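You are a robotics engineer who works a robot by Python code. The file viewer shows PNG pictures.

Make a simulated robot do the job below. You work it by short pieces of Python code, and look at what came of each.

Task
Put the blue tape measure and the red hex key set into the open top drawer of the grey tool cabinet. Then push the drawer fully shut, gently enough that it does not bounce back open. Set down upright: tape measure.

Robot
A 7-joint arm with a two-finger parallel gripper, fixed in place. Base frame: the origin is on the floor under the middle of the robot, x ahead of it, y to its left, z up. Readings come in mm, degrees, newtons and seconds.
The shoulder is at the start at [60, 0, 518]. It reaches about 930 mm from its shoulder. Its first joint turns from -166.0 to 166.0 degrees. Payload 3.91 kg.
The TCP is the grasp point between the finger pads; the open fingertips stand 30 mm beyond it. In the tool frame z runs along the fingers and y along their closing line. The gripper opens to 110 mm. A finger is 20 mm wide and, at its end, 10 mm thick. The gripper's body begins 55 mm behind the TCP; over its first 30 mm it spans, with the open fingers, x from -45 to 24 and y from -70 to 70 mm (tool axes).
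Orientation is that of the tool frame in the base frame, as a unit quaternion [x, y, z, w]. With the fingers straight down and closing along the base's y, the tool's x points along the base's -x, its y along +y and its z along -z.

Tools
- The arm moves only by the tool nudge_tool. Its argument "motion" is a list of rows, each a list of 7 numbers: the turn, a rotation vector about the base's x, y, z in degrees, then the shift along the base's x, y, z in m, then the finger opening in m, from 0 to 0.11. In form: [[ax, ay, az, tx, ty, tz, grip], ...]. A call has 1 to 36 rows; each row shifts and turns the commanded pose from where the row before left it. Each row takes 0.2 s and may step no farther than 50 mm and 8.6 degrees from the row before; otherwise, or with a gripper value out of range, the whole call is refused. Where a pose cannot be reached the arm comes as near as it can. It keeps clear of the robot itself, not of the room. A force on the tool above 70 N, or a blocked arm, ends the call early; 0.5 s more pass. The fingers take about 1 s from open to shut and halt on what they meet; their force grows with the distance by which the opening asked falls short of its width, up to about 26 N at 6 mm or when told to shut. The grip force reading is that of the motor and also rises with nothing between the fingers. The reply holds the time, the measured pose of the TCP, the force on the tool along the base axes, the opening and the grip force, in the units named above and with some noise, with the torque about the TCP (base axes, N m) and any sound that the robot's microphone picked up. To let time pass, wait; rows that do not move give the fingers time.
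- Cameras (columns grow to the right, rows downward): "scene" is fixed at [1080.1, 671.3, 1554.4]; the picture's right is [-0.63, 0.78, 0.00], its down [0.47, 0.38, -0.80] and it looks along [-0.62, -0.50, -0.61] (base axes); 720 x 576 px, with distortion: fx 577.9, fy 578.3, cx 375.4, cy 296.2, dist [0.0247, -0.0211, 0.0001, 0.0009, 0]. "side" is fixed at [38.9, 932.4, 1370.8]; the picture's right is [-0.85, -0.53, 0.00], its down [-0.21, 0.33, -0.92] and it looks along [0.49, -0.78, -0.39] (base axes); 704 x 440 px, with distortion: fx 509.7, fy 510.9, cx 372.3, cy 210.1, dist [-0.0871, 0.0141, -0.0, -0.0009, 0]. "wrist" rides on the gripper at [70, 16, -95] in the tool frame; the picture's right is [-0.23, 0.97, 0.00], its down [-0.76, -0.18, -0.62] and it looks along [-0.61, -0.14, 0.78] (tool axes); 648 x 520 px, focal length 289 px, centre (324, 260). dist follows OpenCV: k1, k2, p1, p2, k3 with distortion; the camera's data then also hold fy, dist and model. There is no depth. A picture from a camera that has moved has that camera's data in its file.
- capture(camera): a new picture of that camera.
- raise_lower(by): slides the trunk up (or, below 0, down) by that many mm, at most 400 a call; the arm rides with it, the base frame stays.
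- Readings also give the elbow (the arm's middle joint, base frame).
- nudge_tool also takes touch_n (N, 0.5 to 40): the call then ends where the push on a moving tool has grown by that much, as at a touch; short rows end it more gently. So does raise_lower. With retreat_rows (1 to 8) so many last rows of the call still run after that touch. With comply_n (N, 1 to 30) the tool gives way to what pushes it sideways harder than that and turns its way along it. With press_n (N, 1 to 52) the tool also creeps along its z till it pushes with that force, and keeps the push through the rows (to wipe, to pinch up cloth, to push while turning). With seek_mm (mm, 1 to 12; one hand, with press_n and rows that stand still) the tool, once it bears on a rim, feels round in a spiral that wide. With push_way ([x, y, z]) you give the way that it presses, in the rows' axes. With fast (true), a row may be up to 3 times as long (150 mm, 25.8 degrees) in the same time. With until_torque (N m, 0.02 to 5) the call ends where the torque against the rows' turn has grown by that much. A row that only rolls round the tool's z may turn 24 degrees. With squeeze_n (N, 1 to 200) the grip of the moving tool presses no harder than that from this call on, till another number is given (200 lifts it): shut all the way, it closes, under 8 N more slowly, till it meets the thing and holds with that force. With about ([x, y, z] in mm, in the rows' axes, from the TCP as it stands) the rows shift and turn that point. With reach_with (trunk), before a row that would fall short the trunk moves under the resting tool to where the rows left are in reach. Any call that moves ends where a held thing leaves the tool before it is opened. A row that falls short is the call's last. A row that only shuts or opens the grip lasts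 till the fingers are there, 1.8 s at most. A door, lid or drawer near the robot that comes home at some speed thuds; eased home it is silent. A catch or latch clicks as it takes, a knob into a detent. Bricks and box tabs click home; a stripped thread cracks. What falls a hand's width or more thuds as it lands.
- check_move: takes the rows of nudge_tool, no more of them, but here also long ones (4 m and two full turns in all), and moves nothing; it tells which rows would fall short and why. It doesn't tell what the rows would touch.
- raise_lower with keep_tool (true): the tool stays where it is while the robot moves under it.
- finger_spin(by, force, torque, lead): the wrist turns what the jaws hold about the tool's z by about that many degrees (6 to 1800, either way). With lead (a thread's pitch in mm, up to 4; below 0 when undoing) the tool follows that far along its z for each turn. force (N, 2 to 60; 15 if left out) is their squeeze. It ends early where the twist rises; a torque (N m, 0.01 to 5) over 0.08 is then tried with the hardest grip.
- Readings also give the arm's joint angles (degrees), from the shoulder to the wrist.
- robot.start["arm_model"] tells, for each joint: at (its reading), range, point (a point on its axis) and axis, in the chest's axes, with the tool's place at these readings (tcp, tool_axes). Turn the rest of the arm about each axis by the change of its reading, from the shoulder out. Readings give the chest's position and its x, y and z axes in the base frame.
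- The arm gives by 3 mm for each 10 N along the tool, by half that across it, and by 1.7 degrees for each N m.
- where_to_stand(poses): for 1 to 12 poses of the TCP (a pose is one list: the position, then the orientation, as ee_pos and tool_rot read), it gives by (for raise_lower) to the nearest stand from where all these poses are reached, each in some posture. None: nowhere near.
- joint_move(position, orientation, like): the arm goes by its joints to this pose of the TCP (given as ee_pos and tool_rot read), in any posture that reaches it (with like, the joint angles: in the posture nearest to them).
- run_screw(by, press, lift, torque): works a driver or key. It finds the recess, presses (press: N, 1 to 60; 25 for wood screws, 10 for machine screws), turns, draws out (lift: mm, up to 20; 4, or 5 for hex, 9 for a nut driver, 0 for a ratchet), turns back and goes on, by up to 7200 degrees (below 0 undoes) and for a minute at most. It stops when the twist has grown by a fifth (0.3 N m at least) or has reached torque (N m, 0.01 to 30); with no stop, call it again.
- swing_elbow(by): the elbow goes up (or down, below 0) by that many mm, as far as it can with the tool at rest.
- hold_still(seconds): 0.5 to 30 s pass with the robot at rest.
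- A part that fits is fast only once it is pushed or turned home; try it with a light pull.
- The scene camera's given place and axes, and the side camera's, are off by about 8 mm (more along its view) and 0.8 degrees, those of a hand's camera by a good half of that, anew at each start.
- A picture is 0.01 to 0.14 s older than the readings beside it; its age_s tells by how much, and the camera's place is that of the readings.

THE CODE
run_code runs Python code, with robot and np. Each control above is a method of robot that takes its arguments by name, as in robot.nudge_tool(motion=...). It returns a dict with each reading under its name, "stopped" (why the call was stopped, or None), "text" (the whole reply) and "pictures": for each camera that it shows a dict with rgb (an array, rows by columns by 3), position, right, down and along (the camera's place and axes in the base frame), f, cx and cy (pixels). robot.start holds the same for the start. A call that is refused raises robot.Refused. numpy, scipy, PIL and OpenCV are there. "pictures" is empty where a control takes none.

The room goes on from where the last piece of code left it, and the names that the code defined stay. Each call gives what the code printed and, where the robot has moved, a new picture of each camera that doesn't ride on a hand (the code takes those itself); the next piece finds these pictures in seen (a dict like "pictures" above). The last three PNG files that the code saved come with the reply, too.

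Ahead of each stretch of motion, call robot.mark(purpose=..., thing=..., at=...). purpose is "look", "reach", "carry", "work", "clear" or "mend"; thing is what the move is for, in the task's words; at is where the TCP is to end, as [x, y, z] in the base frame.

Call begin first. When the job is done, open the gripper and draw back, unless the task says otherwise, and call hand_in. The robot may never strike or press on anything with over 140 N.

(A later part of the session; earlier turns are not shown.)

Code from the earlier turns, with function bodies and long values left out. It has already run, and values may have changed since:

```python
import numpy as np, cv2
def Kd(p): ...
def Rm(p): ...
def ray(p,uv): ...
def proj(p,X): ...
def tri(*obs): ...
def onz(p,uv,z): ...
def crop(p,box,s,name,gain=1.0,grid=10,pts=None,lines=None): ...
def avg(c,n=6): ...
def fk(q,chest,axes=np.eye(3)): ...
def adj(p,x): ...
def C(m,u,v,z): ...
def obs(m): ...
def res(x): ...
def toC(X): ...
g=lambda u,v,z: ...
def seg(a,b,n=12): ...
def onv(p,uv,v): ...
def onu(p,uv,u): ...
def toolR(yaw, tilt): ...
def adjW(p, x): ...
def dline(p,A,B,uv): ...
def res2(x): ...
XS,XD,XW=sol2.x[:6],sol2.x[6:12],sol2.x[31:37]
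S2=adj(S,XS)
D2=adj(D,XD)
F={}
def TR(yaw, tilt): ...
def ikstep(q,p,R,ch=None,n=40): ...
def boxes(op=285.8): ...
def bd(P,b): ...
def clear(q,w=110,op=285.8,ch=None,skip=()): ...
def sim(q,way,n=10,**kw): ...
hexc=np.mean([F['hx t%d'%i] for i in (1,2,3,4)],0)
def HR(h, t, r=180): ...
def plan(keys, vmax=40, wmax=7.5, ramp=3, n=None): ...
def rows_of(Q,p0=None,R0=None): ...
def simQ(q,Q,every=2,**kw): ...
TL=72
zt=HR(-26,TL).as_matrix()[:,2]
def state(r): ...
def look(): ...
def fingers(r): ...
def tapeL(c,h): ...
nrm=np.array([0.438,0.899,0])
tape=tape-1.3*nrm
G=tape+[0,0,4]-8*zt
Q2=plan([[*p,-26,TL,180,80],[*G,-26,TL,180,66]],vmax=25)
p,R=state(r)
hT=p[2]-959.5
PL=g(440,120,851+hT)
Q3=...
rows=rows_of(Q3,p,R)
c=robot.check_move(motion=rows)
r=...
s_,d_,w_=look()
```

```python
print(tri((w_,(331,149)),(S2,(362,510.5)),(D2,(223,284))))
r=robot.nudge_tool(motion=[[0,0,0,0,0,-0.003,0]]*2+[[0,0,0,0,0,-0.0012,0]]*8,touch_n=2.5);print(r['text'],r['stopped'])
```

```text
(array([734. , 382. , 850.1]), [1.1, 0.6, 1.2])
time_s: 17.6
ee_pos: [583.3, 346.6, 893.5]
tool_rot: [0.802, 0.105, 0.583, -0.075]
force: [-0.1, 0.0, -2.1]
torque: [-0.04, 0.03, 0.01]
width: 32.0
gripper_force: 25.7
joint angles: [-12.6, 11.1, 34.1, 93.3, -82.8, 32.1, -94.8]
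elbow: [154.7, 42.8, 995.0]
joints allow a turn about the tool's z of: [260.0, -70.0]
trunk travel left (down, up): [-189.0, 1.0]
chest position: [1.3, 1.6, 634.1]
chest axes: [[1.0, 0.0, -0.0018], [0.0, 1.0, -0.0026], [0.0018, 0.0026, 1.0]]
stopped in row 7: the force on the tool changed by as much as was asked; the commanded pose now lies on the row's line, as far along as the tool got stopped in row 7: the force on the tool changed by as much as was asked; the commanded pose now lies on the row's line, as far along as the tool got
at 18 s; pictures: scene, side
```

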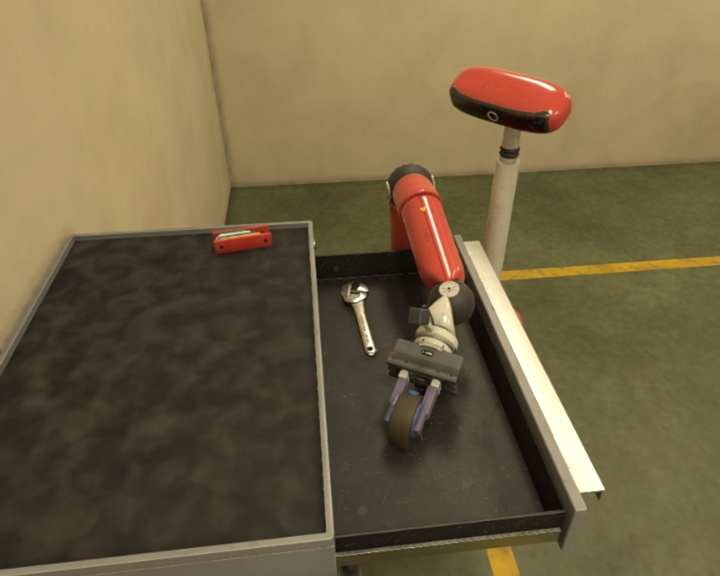

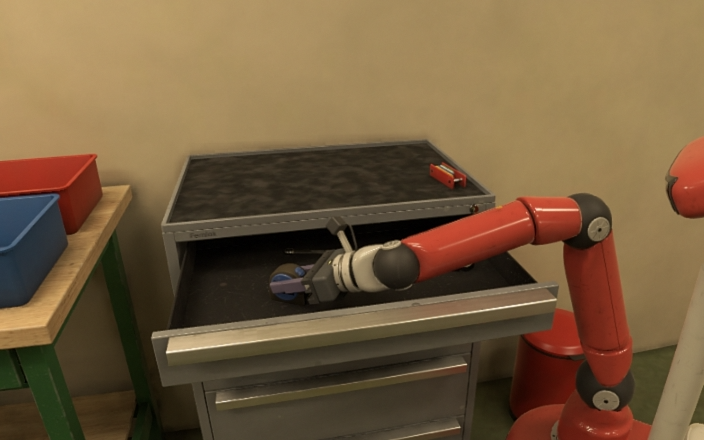

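```python
p,R=state(r)
HH=-34.8;hd=np.array([np.cos(np.radians(HH)),np.sin(np.radians(HH)),0])
GH=np.array([hexc[0],hexc[1],992.5])-14*hd
PH=GH+[0,0,38]-22*hd
d15=np.array([np.cos(np.radians(15)),np.sin(np.radians(15)),0])
UP=p-22*d15+[0,0,62]
Q4=plan([[*p,15,TL,180,62],[*UP,15,TL,180,62],[*g(320,90,1030),3,64,180,62],[*g(150,-30,1048),-24,50,180,62],[*PH,HH,45,180,62]],vmax=36)
q=simQ(r['joint angles'],Q4,every=1)
c=robot.check_move(motion=rows_of(Q4,p,R));print(c['text'])
robot.mark(purpose='clear',thing='blue tape measure',at=[float(x) for x in p])
r=robot.nudge_tool(motion=[[0,0,0,0,0,-0.0006,0],[0,0,0,0,0,0,0.062]]);print(r['text'])
w_=adjW(avg('wrist',3),XW)
crop(w_,(0,0,648,520),2,'c.png',1.5,grid=50)
```

```text
0 [583. 347. 894.  15.  72. 180.  62.] [-13.  12.  34.  93. -82.  32. -95.] e0.0 upper:60sideR fore:27front wrist:31front body:17floor cam:115floor fing:24floor
1 [581. 346. 902.  15.  72. 180.  62.] [-12.  11.  35.  92. -80.  32. -98.] e0.0 upper:62sideR fore:29front wrist:33front body:25floor cam:123rimF fing:32floor
2 [576. 346. 918.  15.  72. 180.  62.] [ -12.   10.   35.   90.  -76.   33. -102.] e0.0 upper:67sideR fore:36front wrist:40front body:38front cam:130rimF fing:48floor
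3 [567. 343. 942.  15.  72. 180.  62.] [ -11.    9.   36.   88.  -70.   34. -108.] e0.0 upper:74sideR fore:50front wrist:54front body:35front cam:143rimF fing:73floor
4 [554. 334. 972.  14.  72. 180.  62.] [  -9.    7.   38.   85.  -63.   36. -116.] e0.0 upper:85sideR fore:74front wrist:78front body:48front cam:160rimF fing:79rimF
5 [543. 312. 995.  12.  70. 180.  62.] [  -7.    4.   38.   83.  -55.   40. -123.] e0.0 upper:96sideR fore:89front wrist:103front body:72front cam:170rimF fing:75rimF
6 [ 533.  285. 1013.    9.   68.  180.   62.] [  -5.    2.   38.   81.  -48.   45. -128.] e0.0 upper:105sideR fore:99front wrist:125front body:95front cam:177rimF fing:68rimF
7 [ 524.  256. 1026.    5.   65.  180.   62.] [  -4.   -0.   37.   79.  -43.   50. -132.] e0.0 upper:114sideR fore:109front wrist:145front body:97rimF cam:180rimF fing:61rimF
8 [ 516.  225. 1033.    1.   63.  180.   62.] [  -2.   -2.   35.   79.  -39.   54. -134.] e0.0 upper:122sideR fore:117front wrist:146rimF body:93rimF cam:179rimF fing:54rimF
9 [ 509.  194. 1037.   -3.   61.  180.   62.] [  -1.   -4.   33.   78.  -36.   58. -136.] e0.0 upper:127sideR fore:125front wrist:141rimF body:89rimF cam:176rimF fing:49rimF
10 [ 504.  162. 1041.   -8.   58.  180.   62.] [   1.   -5.   31.   77.  -34.   62. -137.] e0.0 upper:131sideR fore:132front wrist:135rimF body:86rimF cam:174rimF fing:48rimF
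11 [ 499.  131. 1044.  -12.   56.  180.   62.] [   2.   -6.   29.   76.  -32.   65. -139.] e0.0 upper:133sideR fore:139front wrist:129rimF body:84rimF cam:172rimF fing:50rimF
12 [ 494.   99. 1046.  -16.   54.  180.   62.] [   4.   -6.   27.   75.  -31.   68. -140.] e0.0 upper:135sideR fore:144front wrist:124rimF body:82rimF cam:171rimF fing:52rimF
13 [ 489.   66. 1048.  -20.   52.  180.   62.] [   6.   -7.   24.   74.  -29.   71. -141.] e0.0 upper:136sideR fore:148front wrist:119rimF body:81rimF cam:171rimF fing:52rimF
14 [ 483.   34. 1048.  -24.   50.  180.   62.] [   7.   -7.   22.   74.  -28.   73. -142.] e0.0 upper:138sideR fore:153front wrist:115rimF body:81rimF cam:168hex fing:45hex
15 [ 477.    1. 1046.  -28.   48.  180.   62.] [   9.   -8.   19.   74.  -26.   74. -144.] e0.0 upper:140sideR fore:158front wrist:111rimF body:80rimF cam:158hex fing:29hex
16 [ 471.  -32. 1041.  -31.   47.  180.   62.] [  11.   -9.   16.   75.  -24.   74. -146.] e0.0 upper:142floor fore:162front wrist:105rimF body:77rimR cam:149hex fing:24hex
17 [ 466.  -57. 1036.  -33.   46.  180.   62.] [  12.   -9.   13.   76.  -23.   74. -147.] e0.0 upper:143floor fore:164rimF wrist:100hex body:73rimF cam:142hex fing:19hex
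18 [ 463.  -73. 1032.  -34.   45.  180.   62.] [  13.   -9.   11.   77.  -22.   74. -148.] e0.0 upper:144floor fore:160rimF wrist:93hex body:70rimR cam:138hex fing:15hex
19 [ 462.  -81. 1030.  -35.   45.  180.   62.] [  14.   -9.   11.   77.  -21.   73. -149.] e0.1 upper:144floor fore:157rimF wrist:90hex body:68hex cam:137hex fing:13hex
every row is in reach
time_s: 18.4
ee_pos: [581.9, 346.3, 892.7]
tool_rot: [0.802, 0.105, 0.583, -0.075]
force: [-0.5, -0.2, 0.1]
torque: [0.0, 0.0, 0.03]
width: 62.0
gripper_force: 0.0
joint angles: [-12.5, 11.1, 34.0, 93.5, -82.8, 31.9, -94.7]
elbow: [154.7, 42.8, 995.0]
joints allow a turn about the tool's z of: [260.0, -70.0]
trunk travel left (down, up): [-189.0, 1.0]
chest position: [1.2, 1.5, 634.2]
chest axes: [[1.0, 0.0, -0.0015], [0.0, 1.0, -0.0024], [0.0015, 0.0024, 1.0]]
at 18 s; pictures: scene, side, c.png
```

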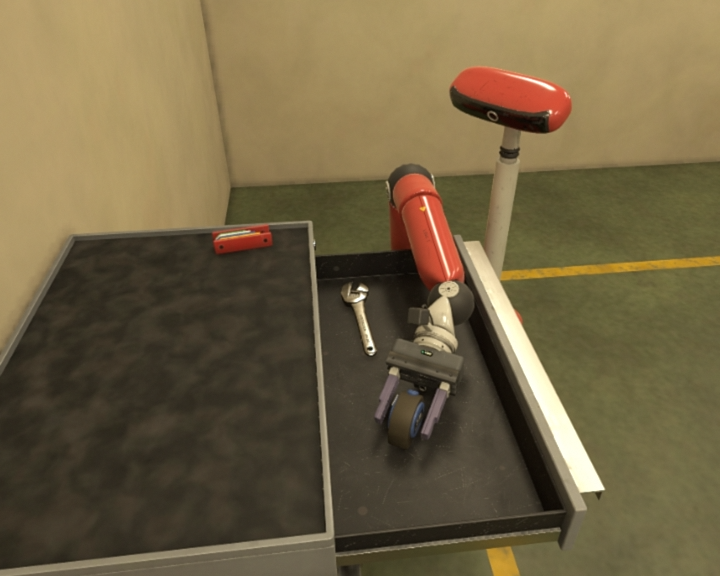

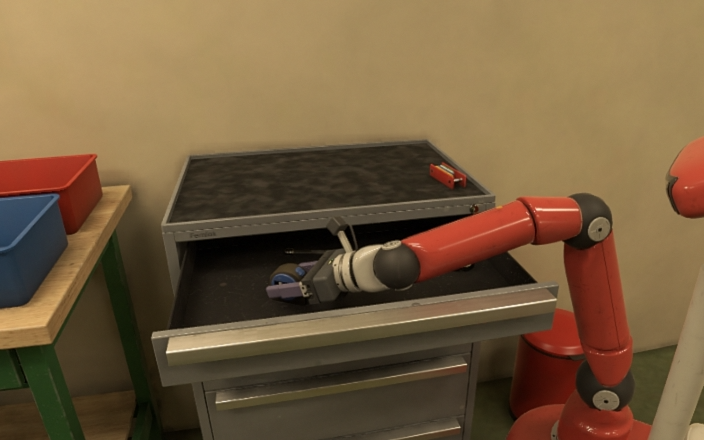

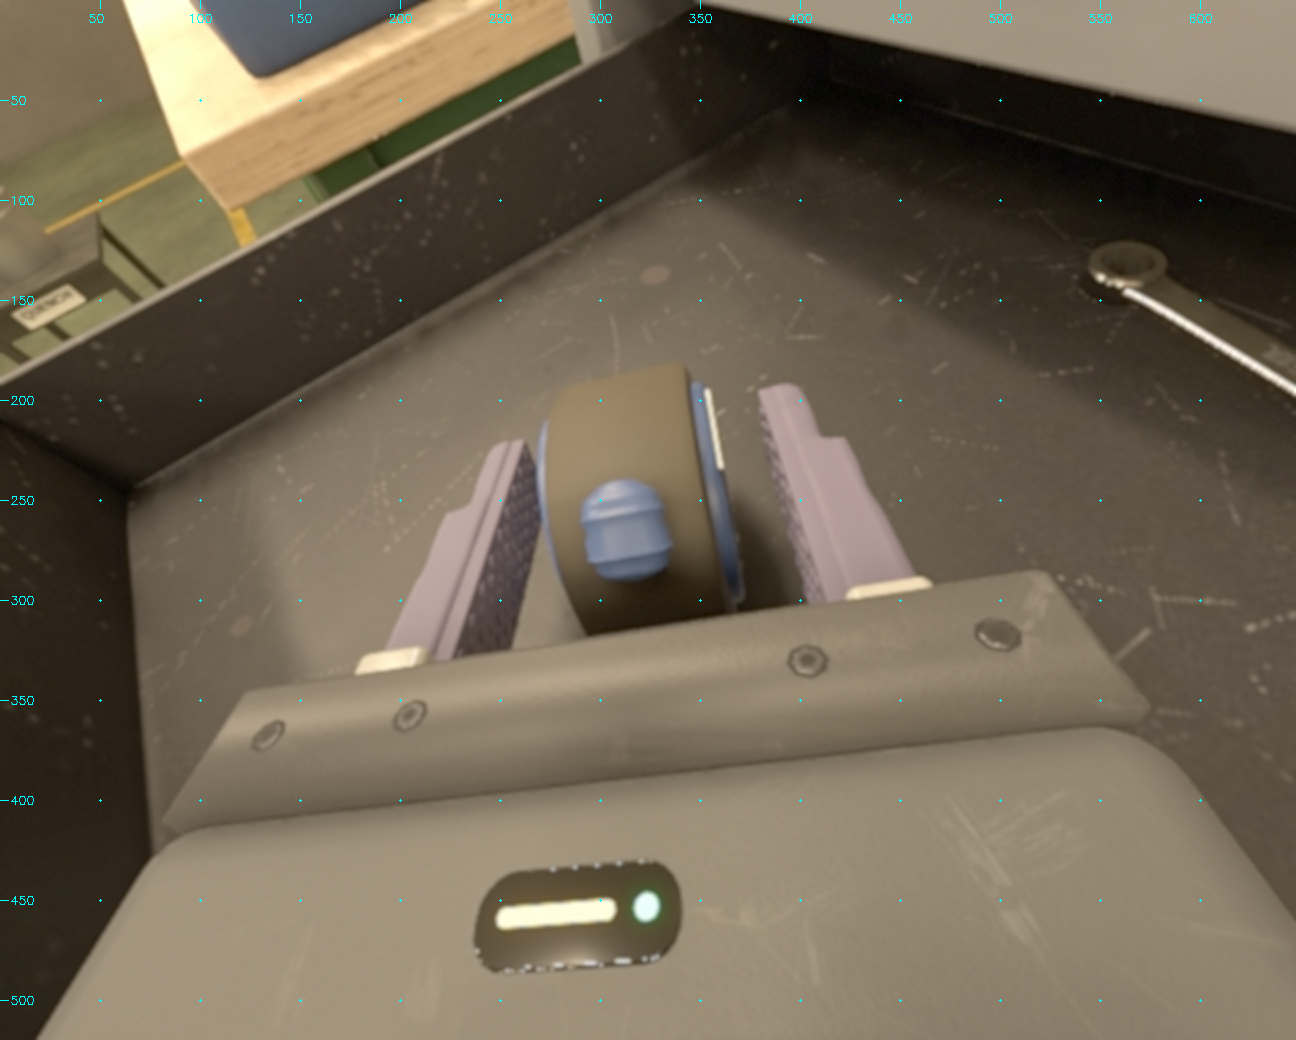

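```python
print('opening top from wrist',onv(w_,(648,66),0),onv(w_,(450,22),0))
p,R=state(r)
UP=p-22*d15+[0,0,62];PH=GH+[0,0,42]-22*hd
robot.mark(purpose='reach',thing='red hex key set',at=[float(x) for x in GH])
Q4=plan([[*p,15,TL,180,62],[*UP,15,TL,180,62],[*g(320,90,1030),3,64,180,62],[*g(150,-30,1048),-24,50,180,62],[*PH,HH,45,180,62]],vmax=36)
r=robot.nudge_tool(motion=rows_of(Q4,p,R));print(r['text'],PH)
s_,d_,w_=look()
hl=[np.array([F['hx t1'],F['hx t2'],F['hx t4'],F['hx t3'],F['hx t1']])]
crop(s_,(180,120,440,300),5,'a.png',1.5,grid=20,lines=fingers(r))
crop(d_,(220,200,380,340),6,'b.png',1.5,grid=20)
crop(w_,(0,0,648,520),2,'c.png',1.5,grid=50,lines=hl)
```

```text
opening top from wrist [403.1   0.  932.6] [489.4   0.  932.8]
time_s: 23.2
ee_pos: [462.1, -81.9, 1033.0]
tool_rot: [0.88, -0.277, 0.368, 0.115]
force: [-0.1, 0.5, 0.2]
torque: [-0.02, 0.03, 0.0]
width: 62.0
gripper_force: 0.1
joint angles: [10.0, -9.1, 7.9, 76.2, -22.4, 73.9, -148.2]
elbow: [35.8, 6.7, 1007.9]
joints allow a turn about the tool's z of: [330.0, -20.0]
trunk travel left (down, up): [-189.0, 1.0]
chest position: [0.2, -0.1, 634.5]
chest axes: [[1.0, 0.0, -0.0006], [0.0, 1.0, -0.0011], [0.0006, 0.0011, 1.0]] [ 461.7  -81.4 1034.5]
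at 23 s; pictures: scene, side, a.png, b.png, c.png
```

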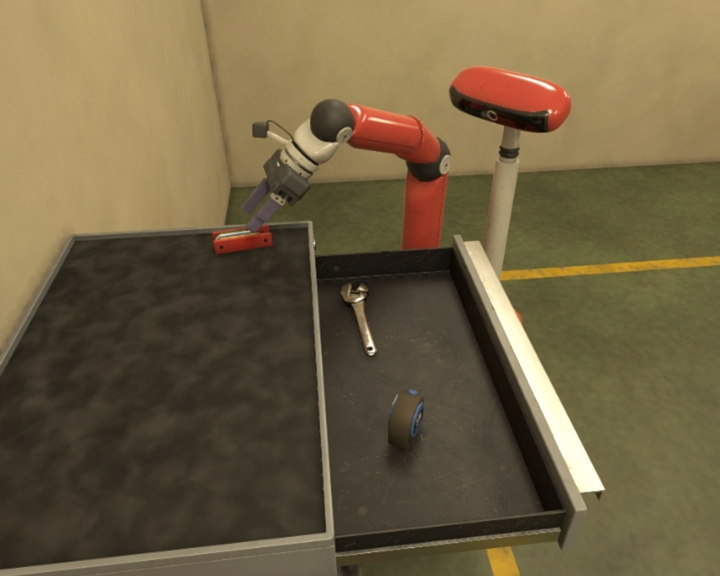

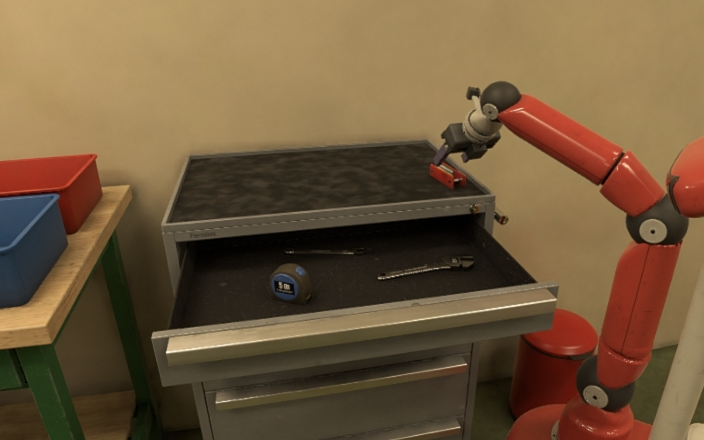

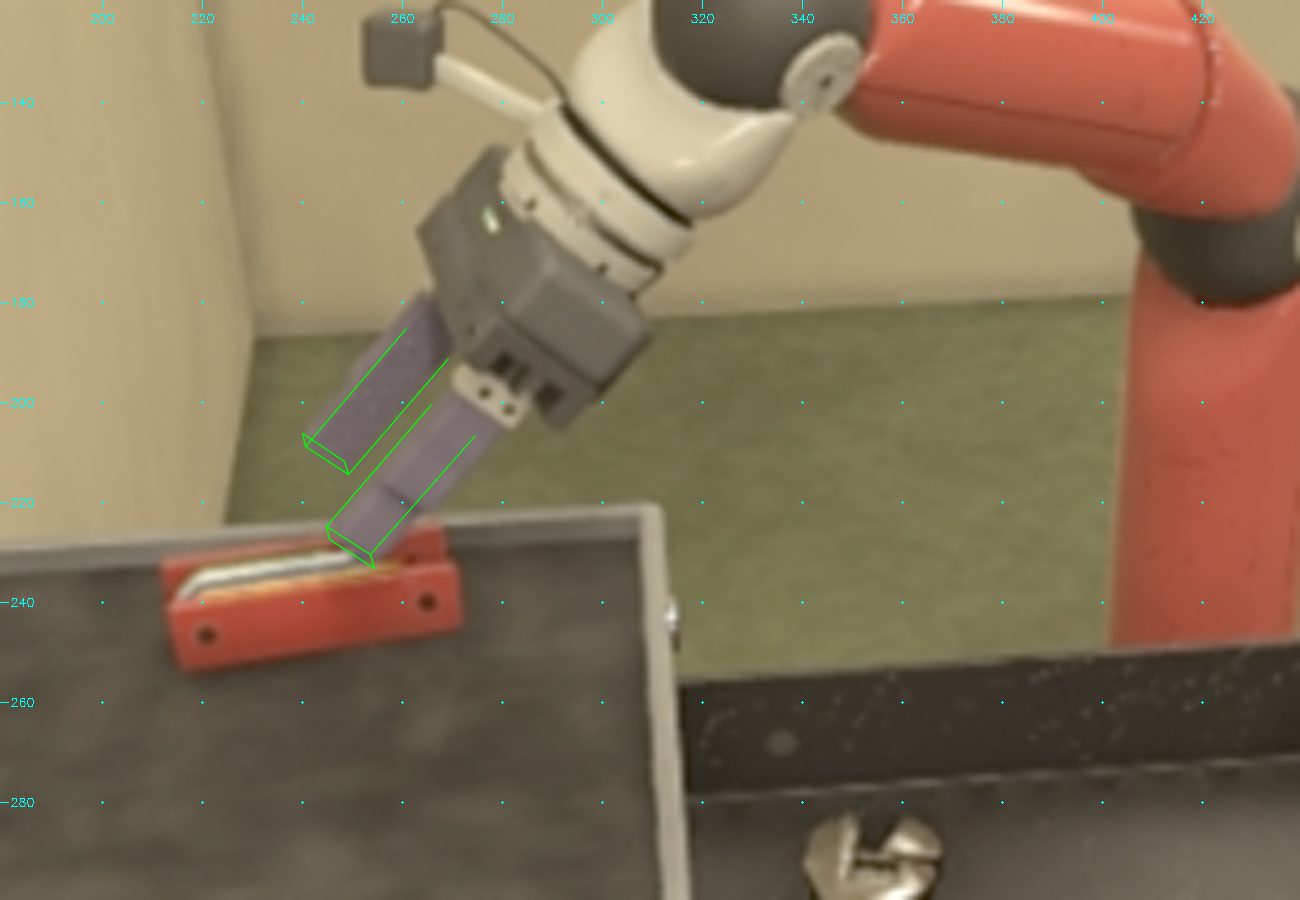

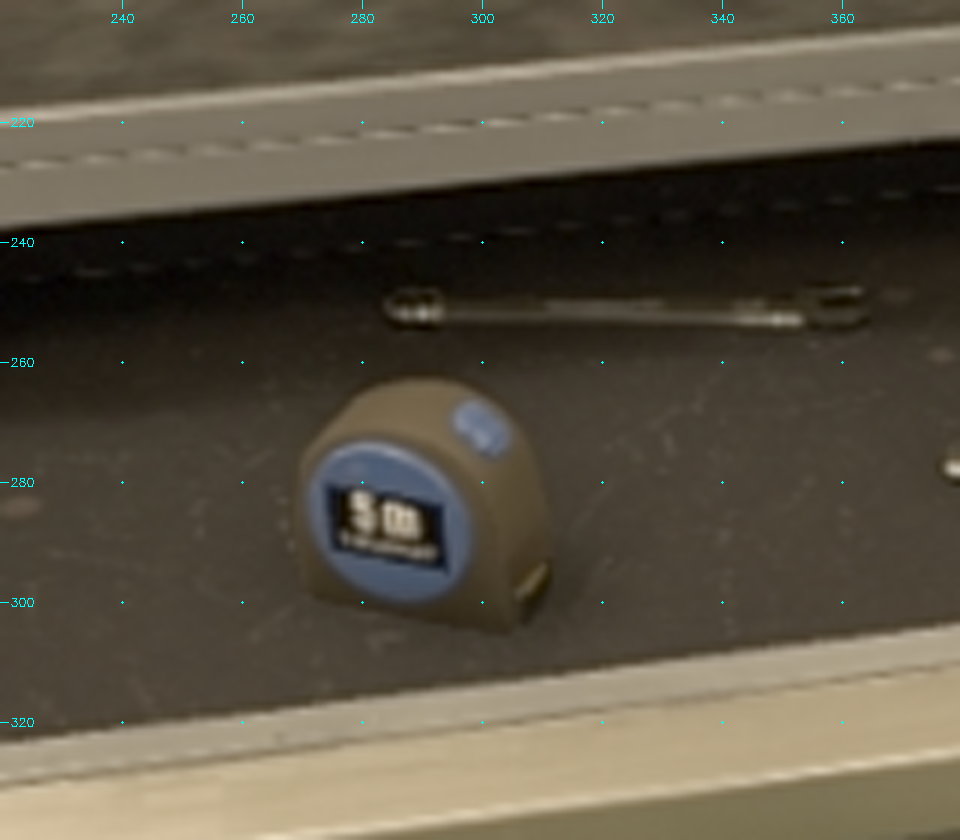

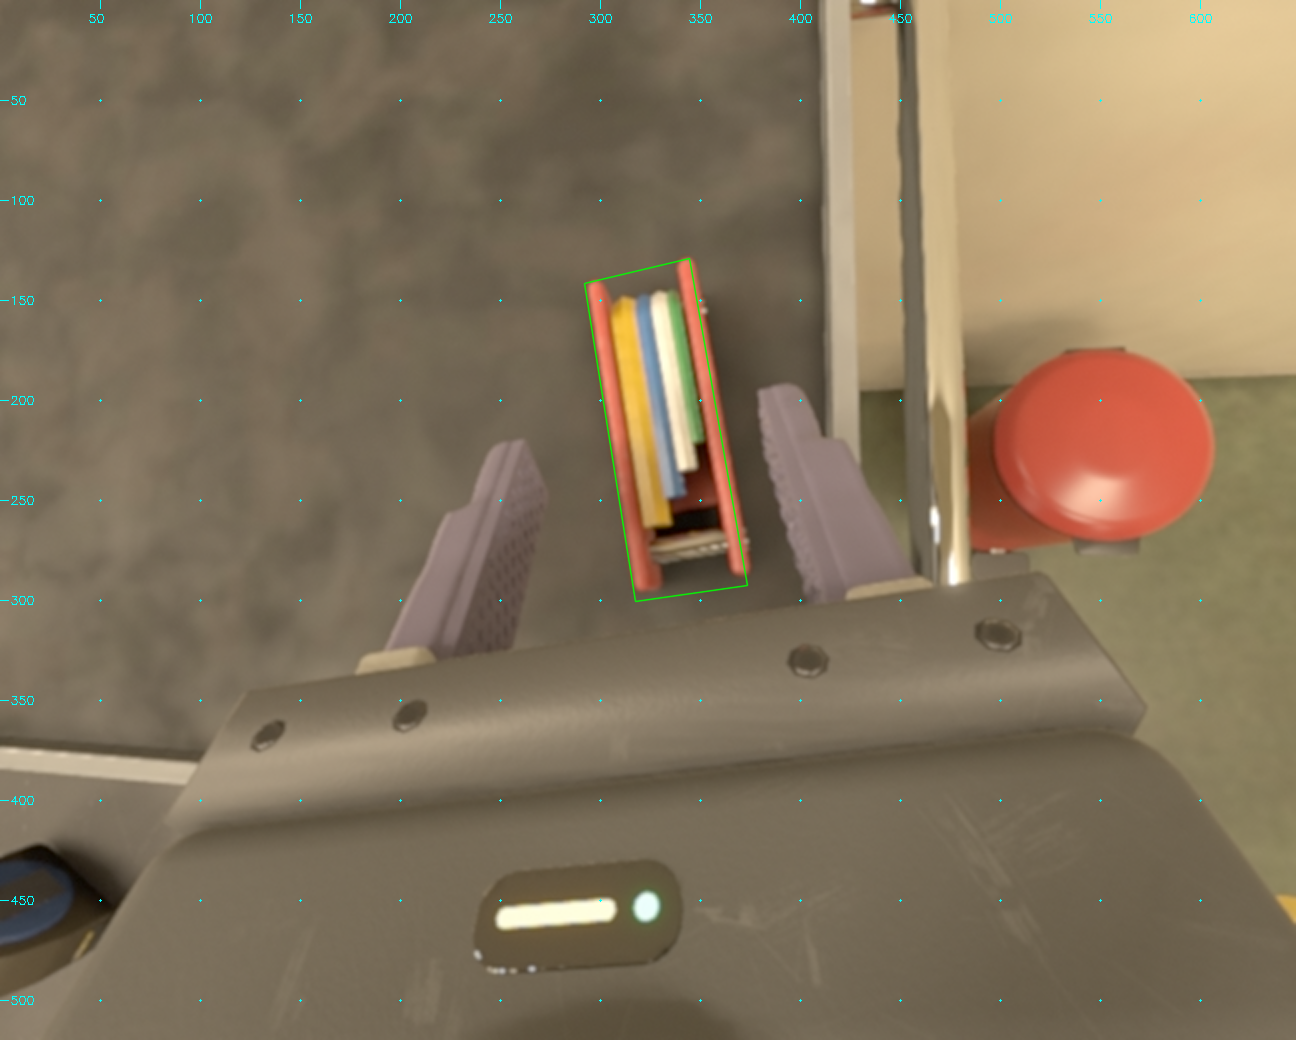

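```python
p,R=state(r)
cs=np.array([onz(w_,uv,988) for uv in [(293.5,141),(345.5,128.5),(374,287),(318,296)]]);print(cs,cs.mean(0))
hc=cs.mean(0);GH=np.array([hc[0],hc[1],992.5])-12*hd
robot.mark(purpose='reach',thing='red hex key set',at=[float(x) for x in GH])
Q5=plan([[*p,HH,45,180,62],[*GH,HH,45,180,54]],vmax=16,ramp=2)
r=robot.nudge_tool(motion=rows_of(Q5,p,R));print(r['text'],GH)
if r['stopped'] is None and np.linalg.norm(r['force'])<4 and np.linalg.norm(np.array(r['ee_pos'])-GH)<4:
    r=robot.nudge_tool(motion=[[0,0,0,0,0,0,0]]);print(r['text'])
s_,d_,w_=look();W_5=w_
crop(s_,(180,150,360,290),6,'a.png',1.5,grid=20)
crop(w_,(0,0,648,520),2,'c.png',1.5,grid=50)
p,R=state(r);hH=p[2]-959.5
PX=g(290,165,851+hH);HP=22
Q6=plan([[*p,HH,45,180,0],[*(p+[-3,5,32]),HH,45,180,0],[*g(160,20,1035),-12,45,180,0],[*g(278,155,975),HP-2,45,180,0],[*(PX+[0,0,7]),HP,45,180,0]],vmax=32)
q=simQ(r['joint angles'],Q6,every=1,wmin=32)
rows=rows_of(Q6,p,R);c=robot.check_move(motion=rows);print(c['text'])
```

```text
[[ 543.9 -118.6  988. ]
 [ 524.  -147.   988. ]
 [ 439.8  -88.3  988. ]
 [ 459.4  -60.2  988. ]] [ 491.8 -103.5  988. ]
time_s: 24.5
ee_pos: [484.0, -94.9, 992.7]
tool_rot: [0.882, -0.278, 0.364, 0.114]
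force: [-0.2, 0.2, 0.8]
torque: [-0.01, -0.01, 0.02]
width: 54.6
gripper_force: 0.0
joint angles: [10.5, -8.8, 6.3, 83.2, -22.2, 66.8, -147.2]
elbow: [41.0, 8.1, 1007.2]
joints allow a turn about the tool's z of: [330.0, -20.0]
trunk travel left (down, up): [-189.0, 1.0]
chest position: [0.3, -0.2, 634.5]
chest axes: [[1.0, 0.0, -0.0008], [0.0, 1.0, -0.001], [0.0008, 0.001, 1.0]] [481.9 -96.7 992.5]
time_s: 25.3
ee_pos: [484.1, -94.8, 993.1]
tool_rot: [0.882, -0.277, 0.364, 0.115]
force: [0.3, 0.6, 0.6]
mean force: [-0.46, 0.05, 0.84]
torque: [-0.07, -0.13, 0.03]
width: 35.6
gripper_force: 25.8
joint angles: [10.4, -8.7, 6.4, 83.1, -22.3, 66.9, -147.3]
elbow: [41.8, 6.2, 1009.8]
joints allow a turn about the tool's z of: [330.0, -20.0]
trunk travel left (down, up): [-189.0, 1.0]
chest position: [0.2, -0.1, 634.5]
chest axes: [[1.0, 0.0, -0.0006], [0.0, 1.0, -0.0011], [0.0006, 0.0011, 1.0]]
0 [484. -95. 993. -35.  45. 180.   0.] [  10.   -9.    7.   83.  -22.   67. -147.] e0.0 upper:144floor fore:120rimF wrist:46hex body:25hex cam:99hex fing:0hex
1 [ 484.  -94. 1001.  -35.   45.  180.    0.] [  10.   -8.    7.   81.  -22.   68. -148.] e0.0 upper:143floor fore:126rimF wrist:53hex body:29hex cam:107hex fing:0hex
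2 [ 482.  -93. 1016.  -35.   45.  180.    0.] [  10.   -7.    7.   78.  -22.   71. -148.] e0.0 upper:142floor fore:138rimF wrist:68hex body:42hex cam:123hex fing:0hex
3 [ 477.  -77. 1028.  -34.   45.  180.    0.] [   9.   -7.    8.   76.  -23.   73. -148.] e0.0 upper:142floor fore:151rimF wrist:85hex body:59hex cam:135hex fing:11hex
4 [ 472.  -47. 1032.  -30.   45.  180.    0.] [   8.   -9.   10.   76.  -22.   74. -148.] e0.0 upper:144floor fore:162rimF wrist:98rimF body:70rimF cam:138hex fing:14hex
5 [ 467.  -17. 1033.  -26.   45.  180.    0.] [   6.  -10.   12.   77.  -21.   74. -149.] e0.0 upper:146floor fore:166front wrist:101rimF body:71rimF cam:143hex fing:16hex
6 [ 463.   13. 1034.  -22.   45.  180.    0.] [   4.  -10.   14.   77.  -20.   74. -150.] e0.0 upper:147floor fore:166front wrist:107rimF body:72rimF cam:151hex fing:30hex
7 [ 459.   43. 1035.  -17.   45.  180.    0.] [   2.  -11.   15.   77.  -19.   74. -150.] e0.0 upper:148floor fore:165front wrist:114rimF body:76rimF cam:161rimF fing:37rimF
8 [ 456.   73. 1035.  -13.   45.  180.    0.] [   1.  -11.   17.   77.  -18.   74. -151.] e0.0 upper:148floor fore:163front wrist:123rimF body:83rimF cam:163rimF fing:38rimF
9 [ 454.  102. 1034.   -8.   45.  180.    0.] [  -1.  -10.   19.   77.  -17.   73. -152.] e0.0 upper:148floor fore:160front wrist:133rimF body:89rimF cam:166rimF fing:38rimF
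10 [ 451.  131. 1030.   -3.   45.  180.    0.] [  -3.  -10.   20.   77.  -16.   72. -154.] e0.0 upper:148floor fore:155front wrist:141rimF body:95rimF cam:168rimF fing:46rimF
11 [ 449.  160. 1024.    2.   45.  180.    0.] [  -5.  -10.   21.   78.  -15.   70. -155.] e0.0 upper:147floor fore:150front wrist:148rimF body:101rimF cam:170rimF fing:59rimF
12 [ 447.  187. 1017.    7.   45.  180.    0.] [  -6.   -9.   22.   79.  -13.   68. -157.] e0.0 upper:146floor fore:144front wrist:154rimF body:106rimF cam:172rimF fing:72rimF
13 [ 446.  215. 1006.   13.   45.  180.    0.] [  -8.   -8.   23.   80.  -12.   65. -159.] e0.0 upper:145floor fore:137front wrist:153front body:106front cam:174rimF fing:88rimF
14 [445. 240. 992.  17.  45. 180.   0.] [  -9.   -8.   24.   82.  -10.   62. -161.] e0.0 upper:143floor fore:128front wrist:134front body:84front cam:174rimF fing:99wrench
15 [444. 260. 968.  20.  45. 180.   0.] [ -10.   -8.   25.   86.  -10.   58. -162.] e0.0 upper:143floor fore:115front wrist:109front body:58front cam:168rimF fing:78wrench
16 [444. 268. 938.  21.  45. 180.   0.] [ -11.   -8.   25.   92.   -9.   53. -162.] e0.0 upper:145floor fore:99front wrist:84front body:35front cam:155rimF fing:52wrench
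17 [445. 271. 915.  22.  45. 180.   0.] [ -11.   -9.   25.   96.  -10.   49. -161.] e0.0 upper:146floor fore:86front wrist:69front body:25front cam:141front fing:36floor
18 [445. 272. 899.  22.  45. 180.   0.] [ -11.   -9.   26.   98.  -10.   46. -160.] e0.0 upper:146floor fore:77front wrist:60front body:19front cam:131front fing:20floor
19 [446. 272. 892.  22.  45. 180.   0.] [ -11.   -9.   26.  100.  -10.   45. -160.] e0.1 upper:146floor fore:73front wrist:57front body:17front cam:126front fing:12floor
every row is in reach
at 25 s; pictures: scene, side, a.png, c.png
```

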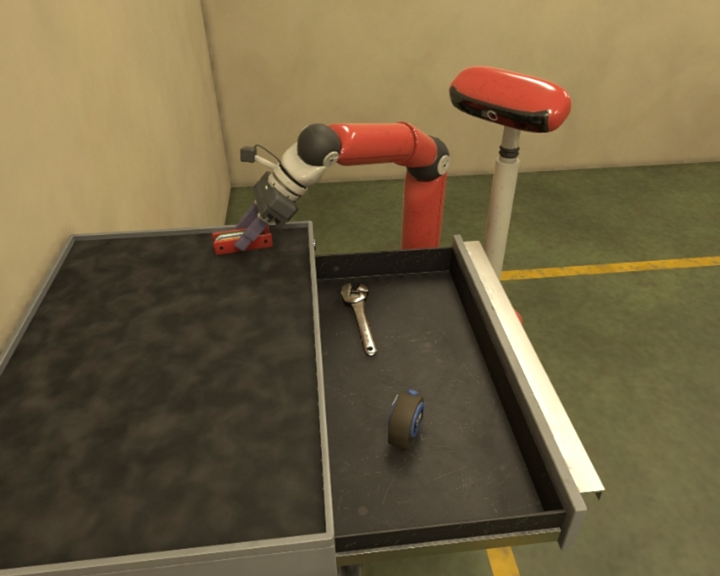

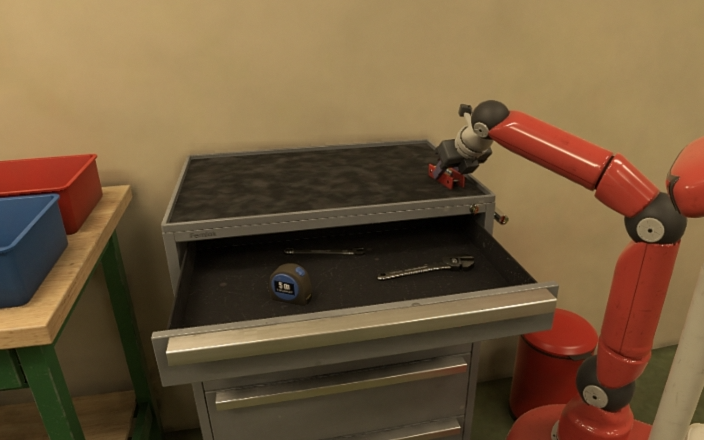

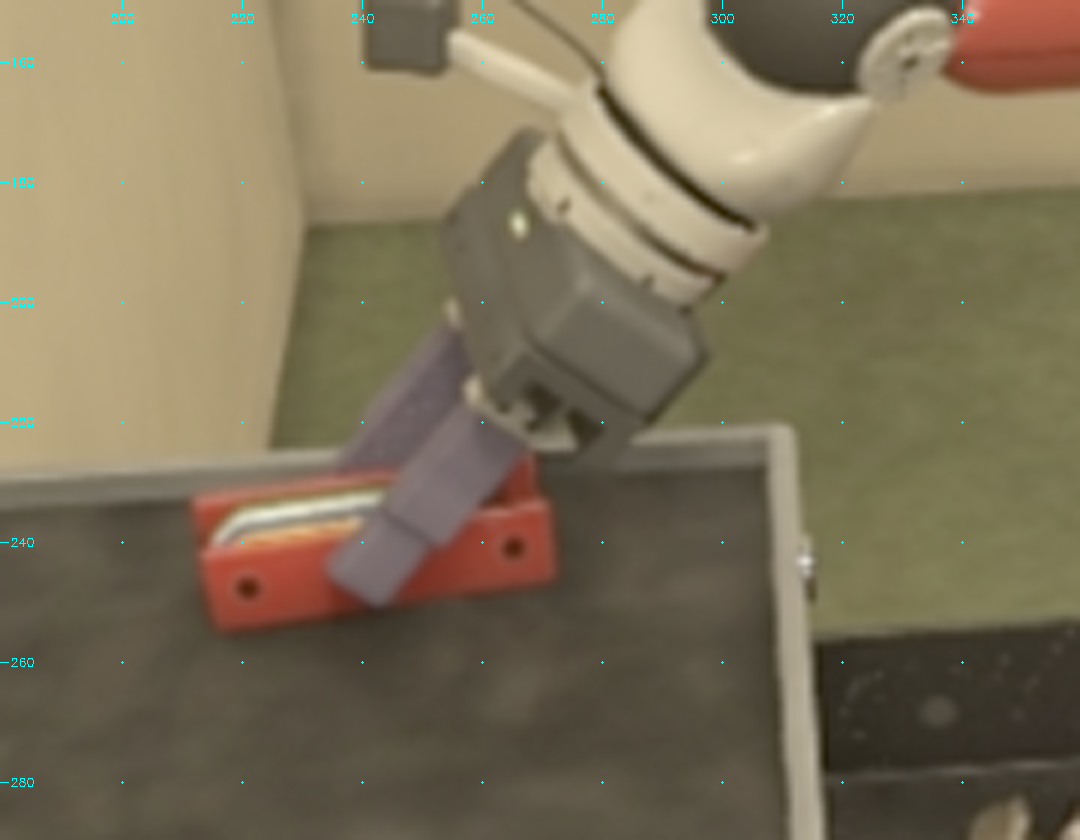

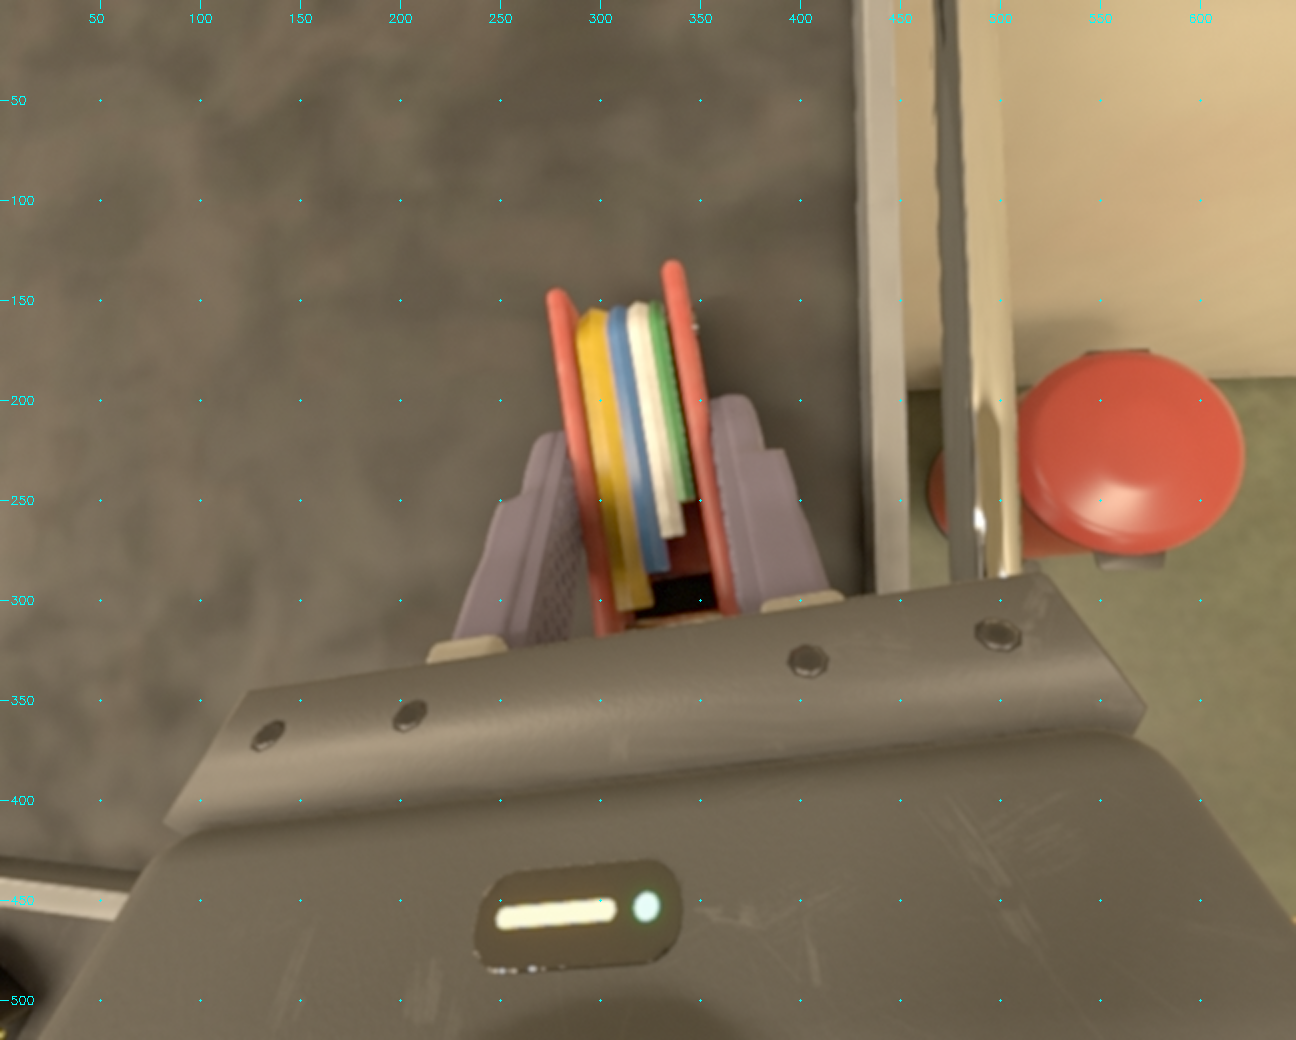

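```python
PX=g(290,162,851+hH);HP=22
robot.mark(purpose='carry',thing='red hex key set',at=[float(x) for x in PX])
Q6=plan([[*p,HH,45,180,0],[*(p+[-3,5,32]),HH,45,180,0],[*g(160,20,1035),-12,45,180,0],[*g(278,152,975),HP-2,45,180,0],[*(PX+[0,0,8]),HP,45,180,0]],vmax=32)
r=robot.nudge_tool(motion=rows_of(Q6,p,R));print(r['text'],PX)
if r['stopped'] is None and r['width']>30 and np.linalg.norm(r['force'])<5:
    r=robot.nudge_tool(motion=[[0,0,0,0,0,-0.0025,0]]*2+[[0,0,0,0,0,-0.0012,0]]*8,touch_n=2.5);print(r['text'])
s_,d_,w_=look()
crop(s_,(300,220,560,480),4,'a.png',1.5,grid=20)
crop(d_,(230,170,510,340),4,'b.png',1.5,grid=20)
crop(w_,(0,0,648,520),2,'c.png',1.5,grid=50)
```

```text
time_s: 29.4
ee_pos: [446.2, 269.3, 892.3]
tool_rot: [0.907, 0.178, 0.373, -0.074]
force: [0.5, 0.5, -1.2]
torque: [-0.05, 0.01, 0.0]
width: 35.6
gripper_force: 25.9
joint angles: [-10.6, -9.5, 25.0, 100.1, -8.6, 45.0, -161.6]
elbow: [29.5, 10.5, 1009.8]
joints allow a turn about the tool's z of: [200.0, -10.0]
trunk travel left (down, up): [-189.0, 1.0]
chest position: [1.3, 1.1, 633.6]
chest axes: [[1.0, 0.0, -0.0006], [0.0, 1.0, -0.0021], [0.0006, 0.0021, 1.0]] [447.7 270.1 884.6]
time_s: 31.1
ee_pos: [446.3, 269.7, 886.4]
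tool_rot: [0.907, 0.178, 0.373, -0.074]
force: [0.2, -0.8, -0.4]
torque: [0.01, -0.04, -0.02]
width: 35.6
gripper_force: 26.6
joint angles: [-10.6, -9.5, 24.9, 101.2, -8.9, 43.9, -161.3]
elbow: [29.5, 10.5, 1009.8]
joints allow a turn about the tool's z of: [220.0, -10.0]
trunk travel left (down, up): [-190.0, 0.0]
chest position: [1.3, 1.1, 633.6]
chest axes: [[1.0, 0.0, -0.0006], [0.0, 1.0, -0.002], [0.0006, 0.002, 1.0]]
stopped in row 6: the force on the tool changed by as much as was asked; the commanded pose now lies on the row's line, as far along as the tool got
at 31 s; pictures: scene, side, a.png, b.png, c.png
```

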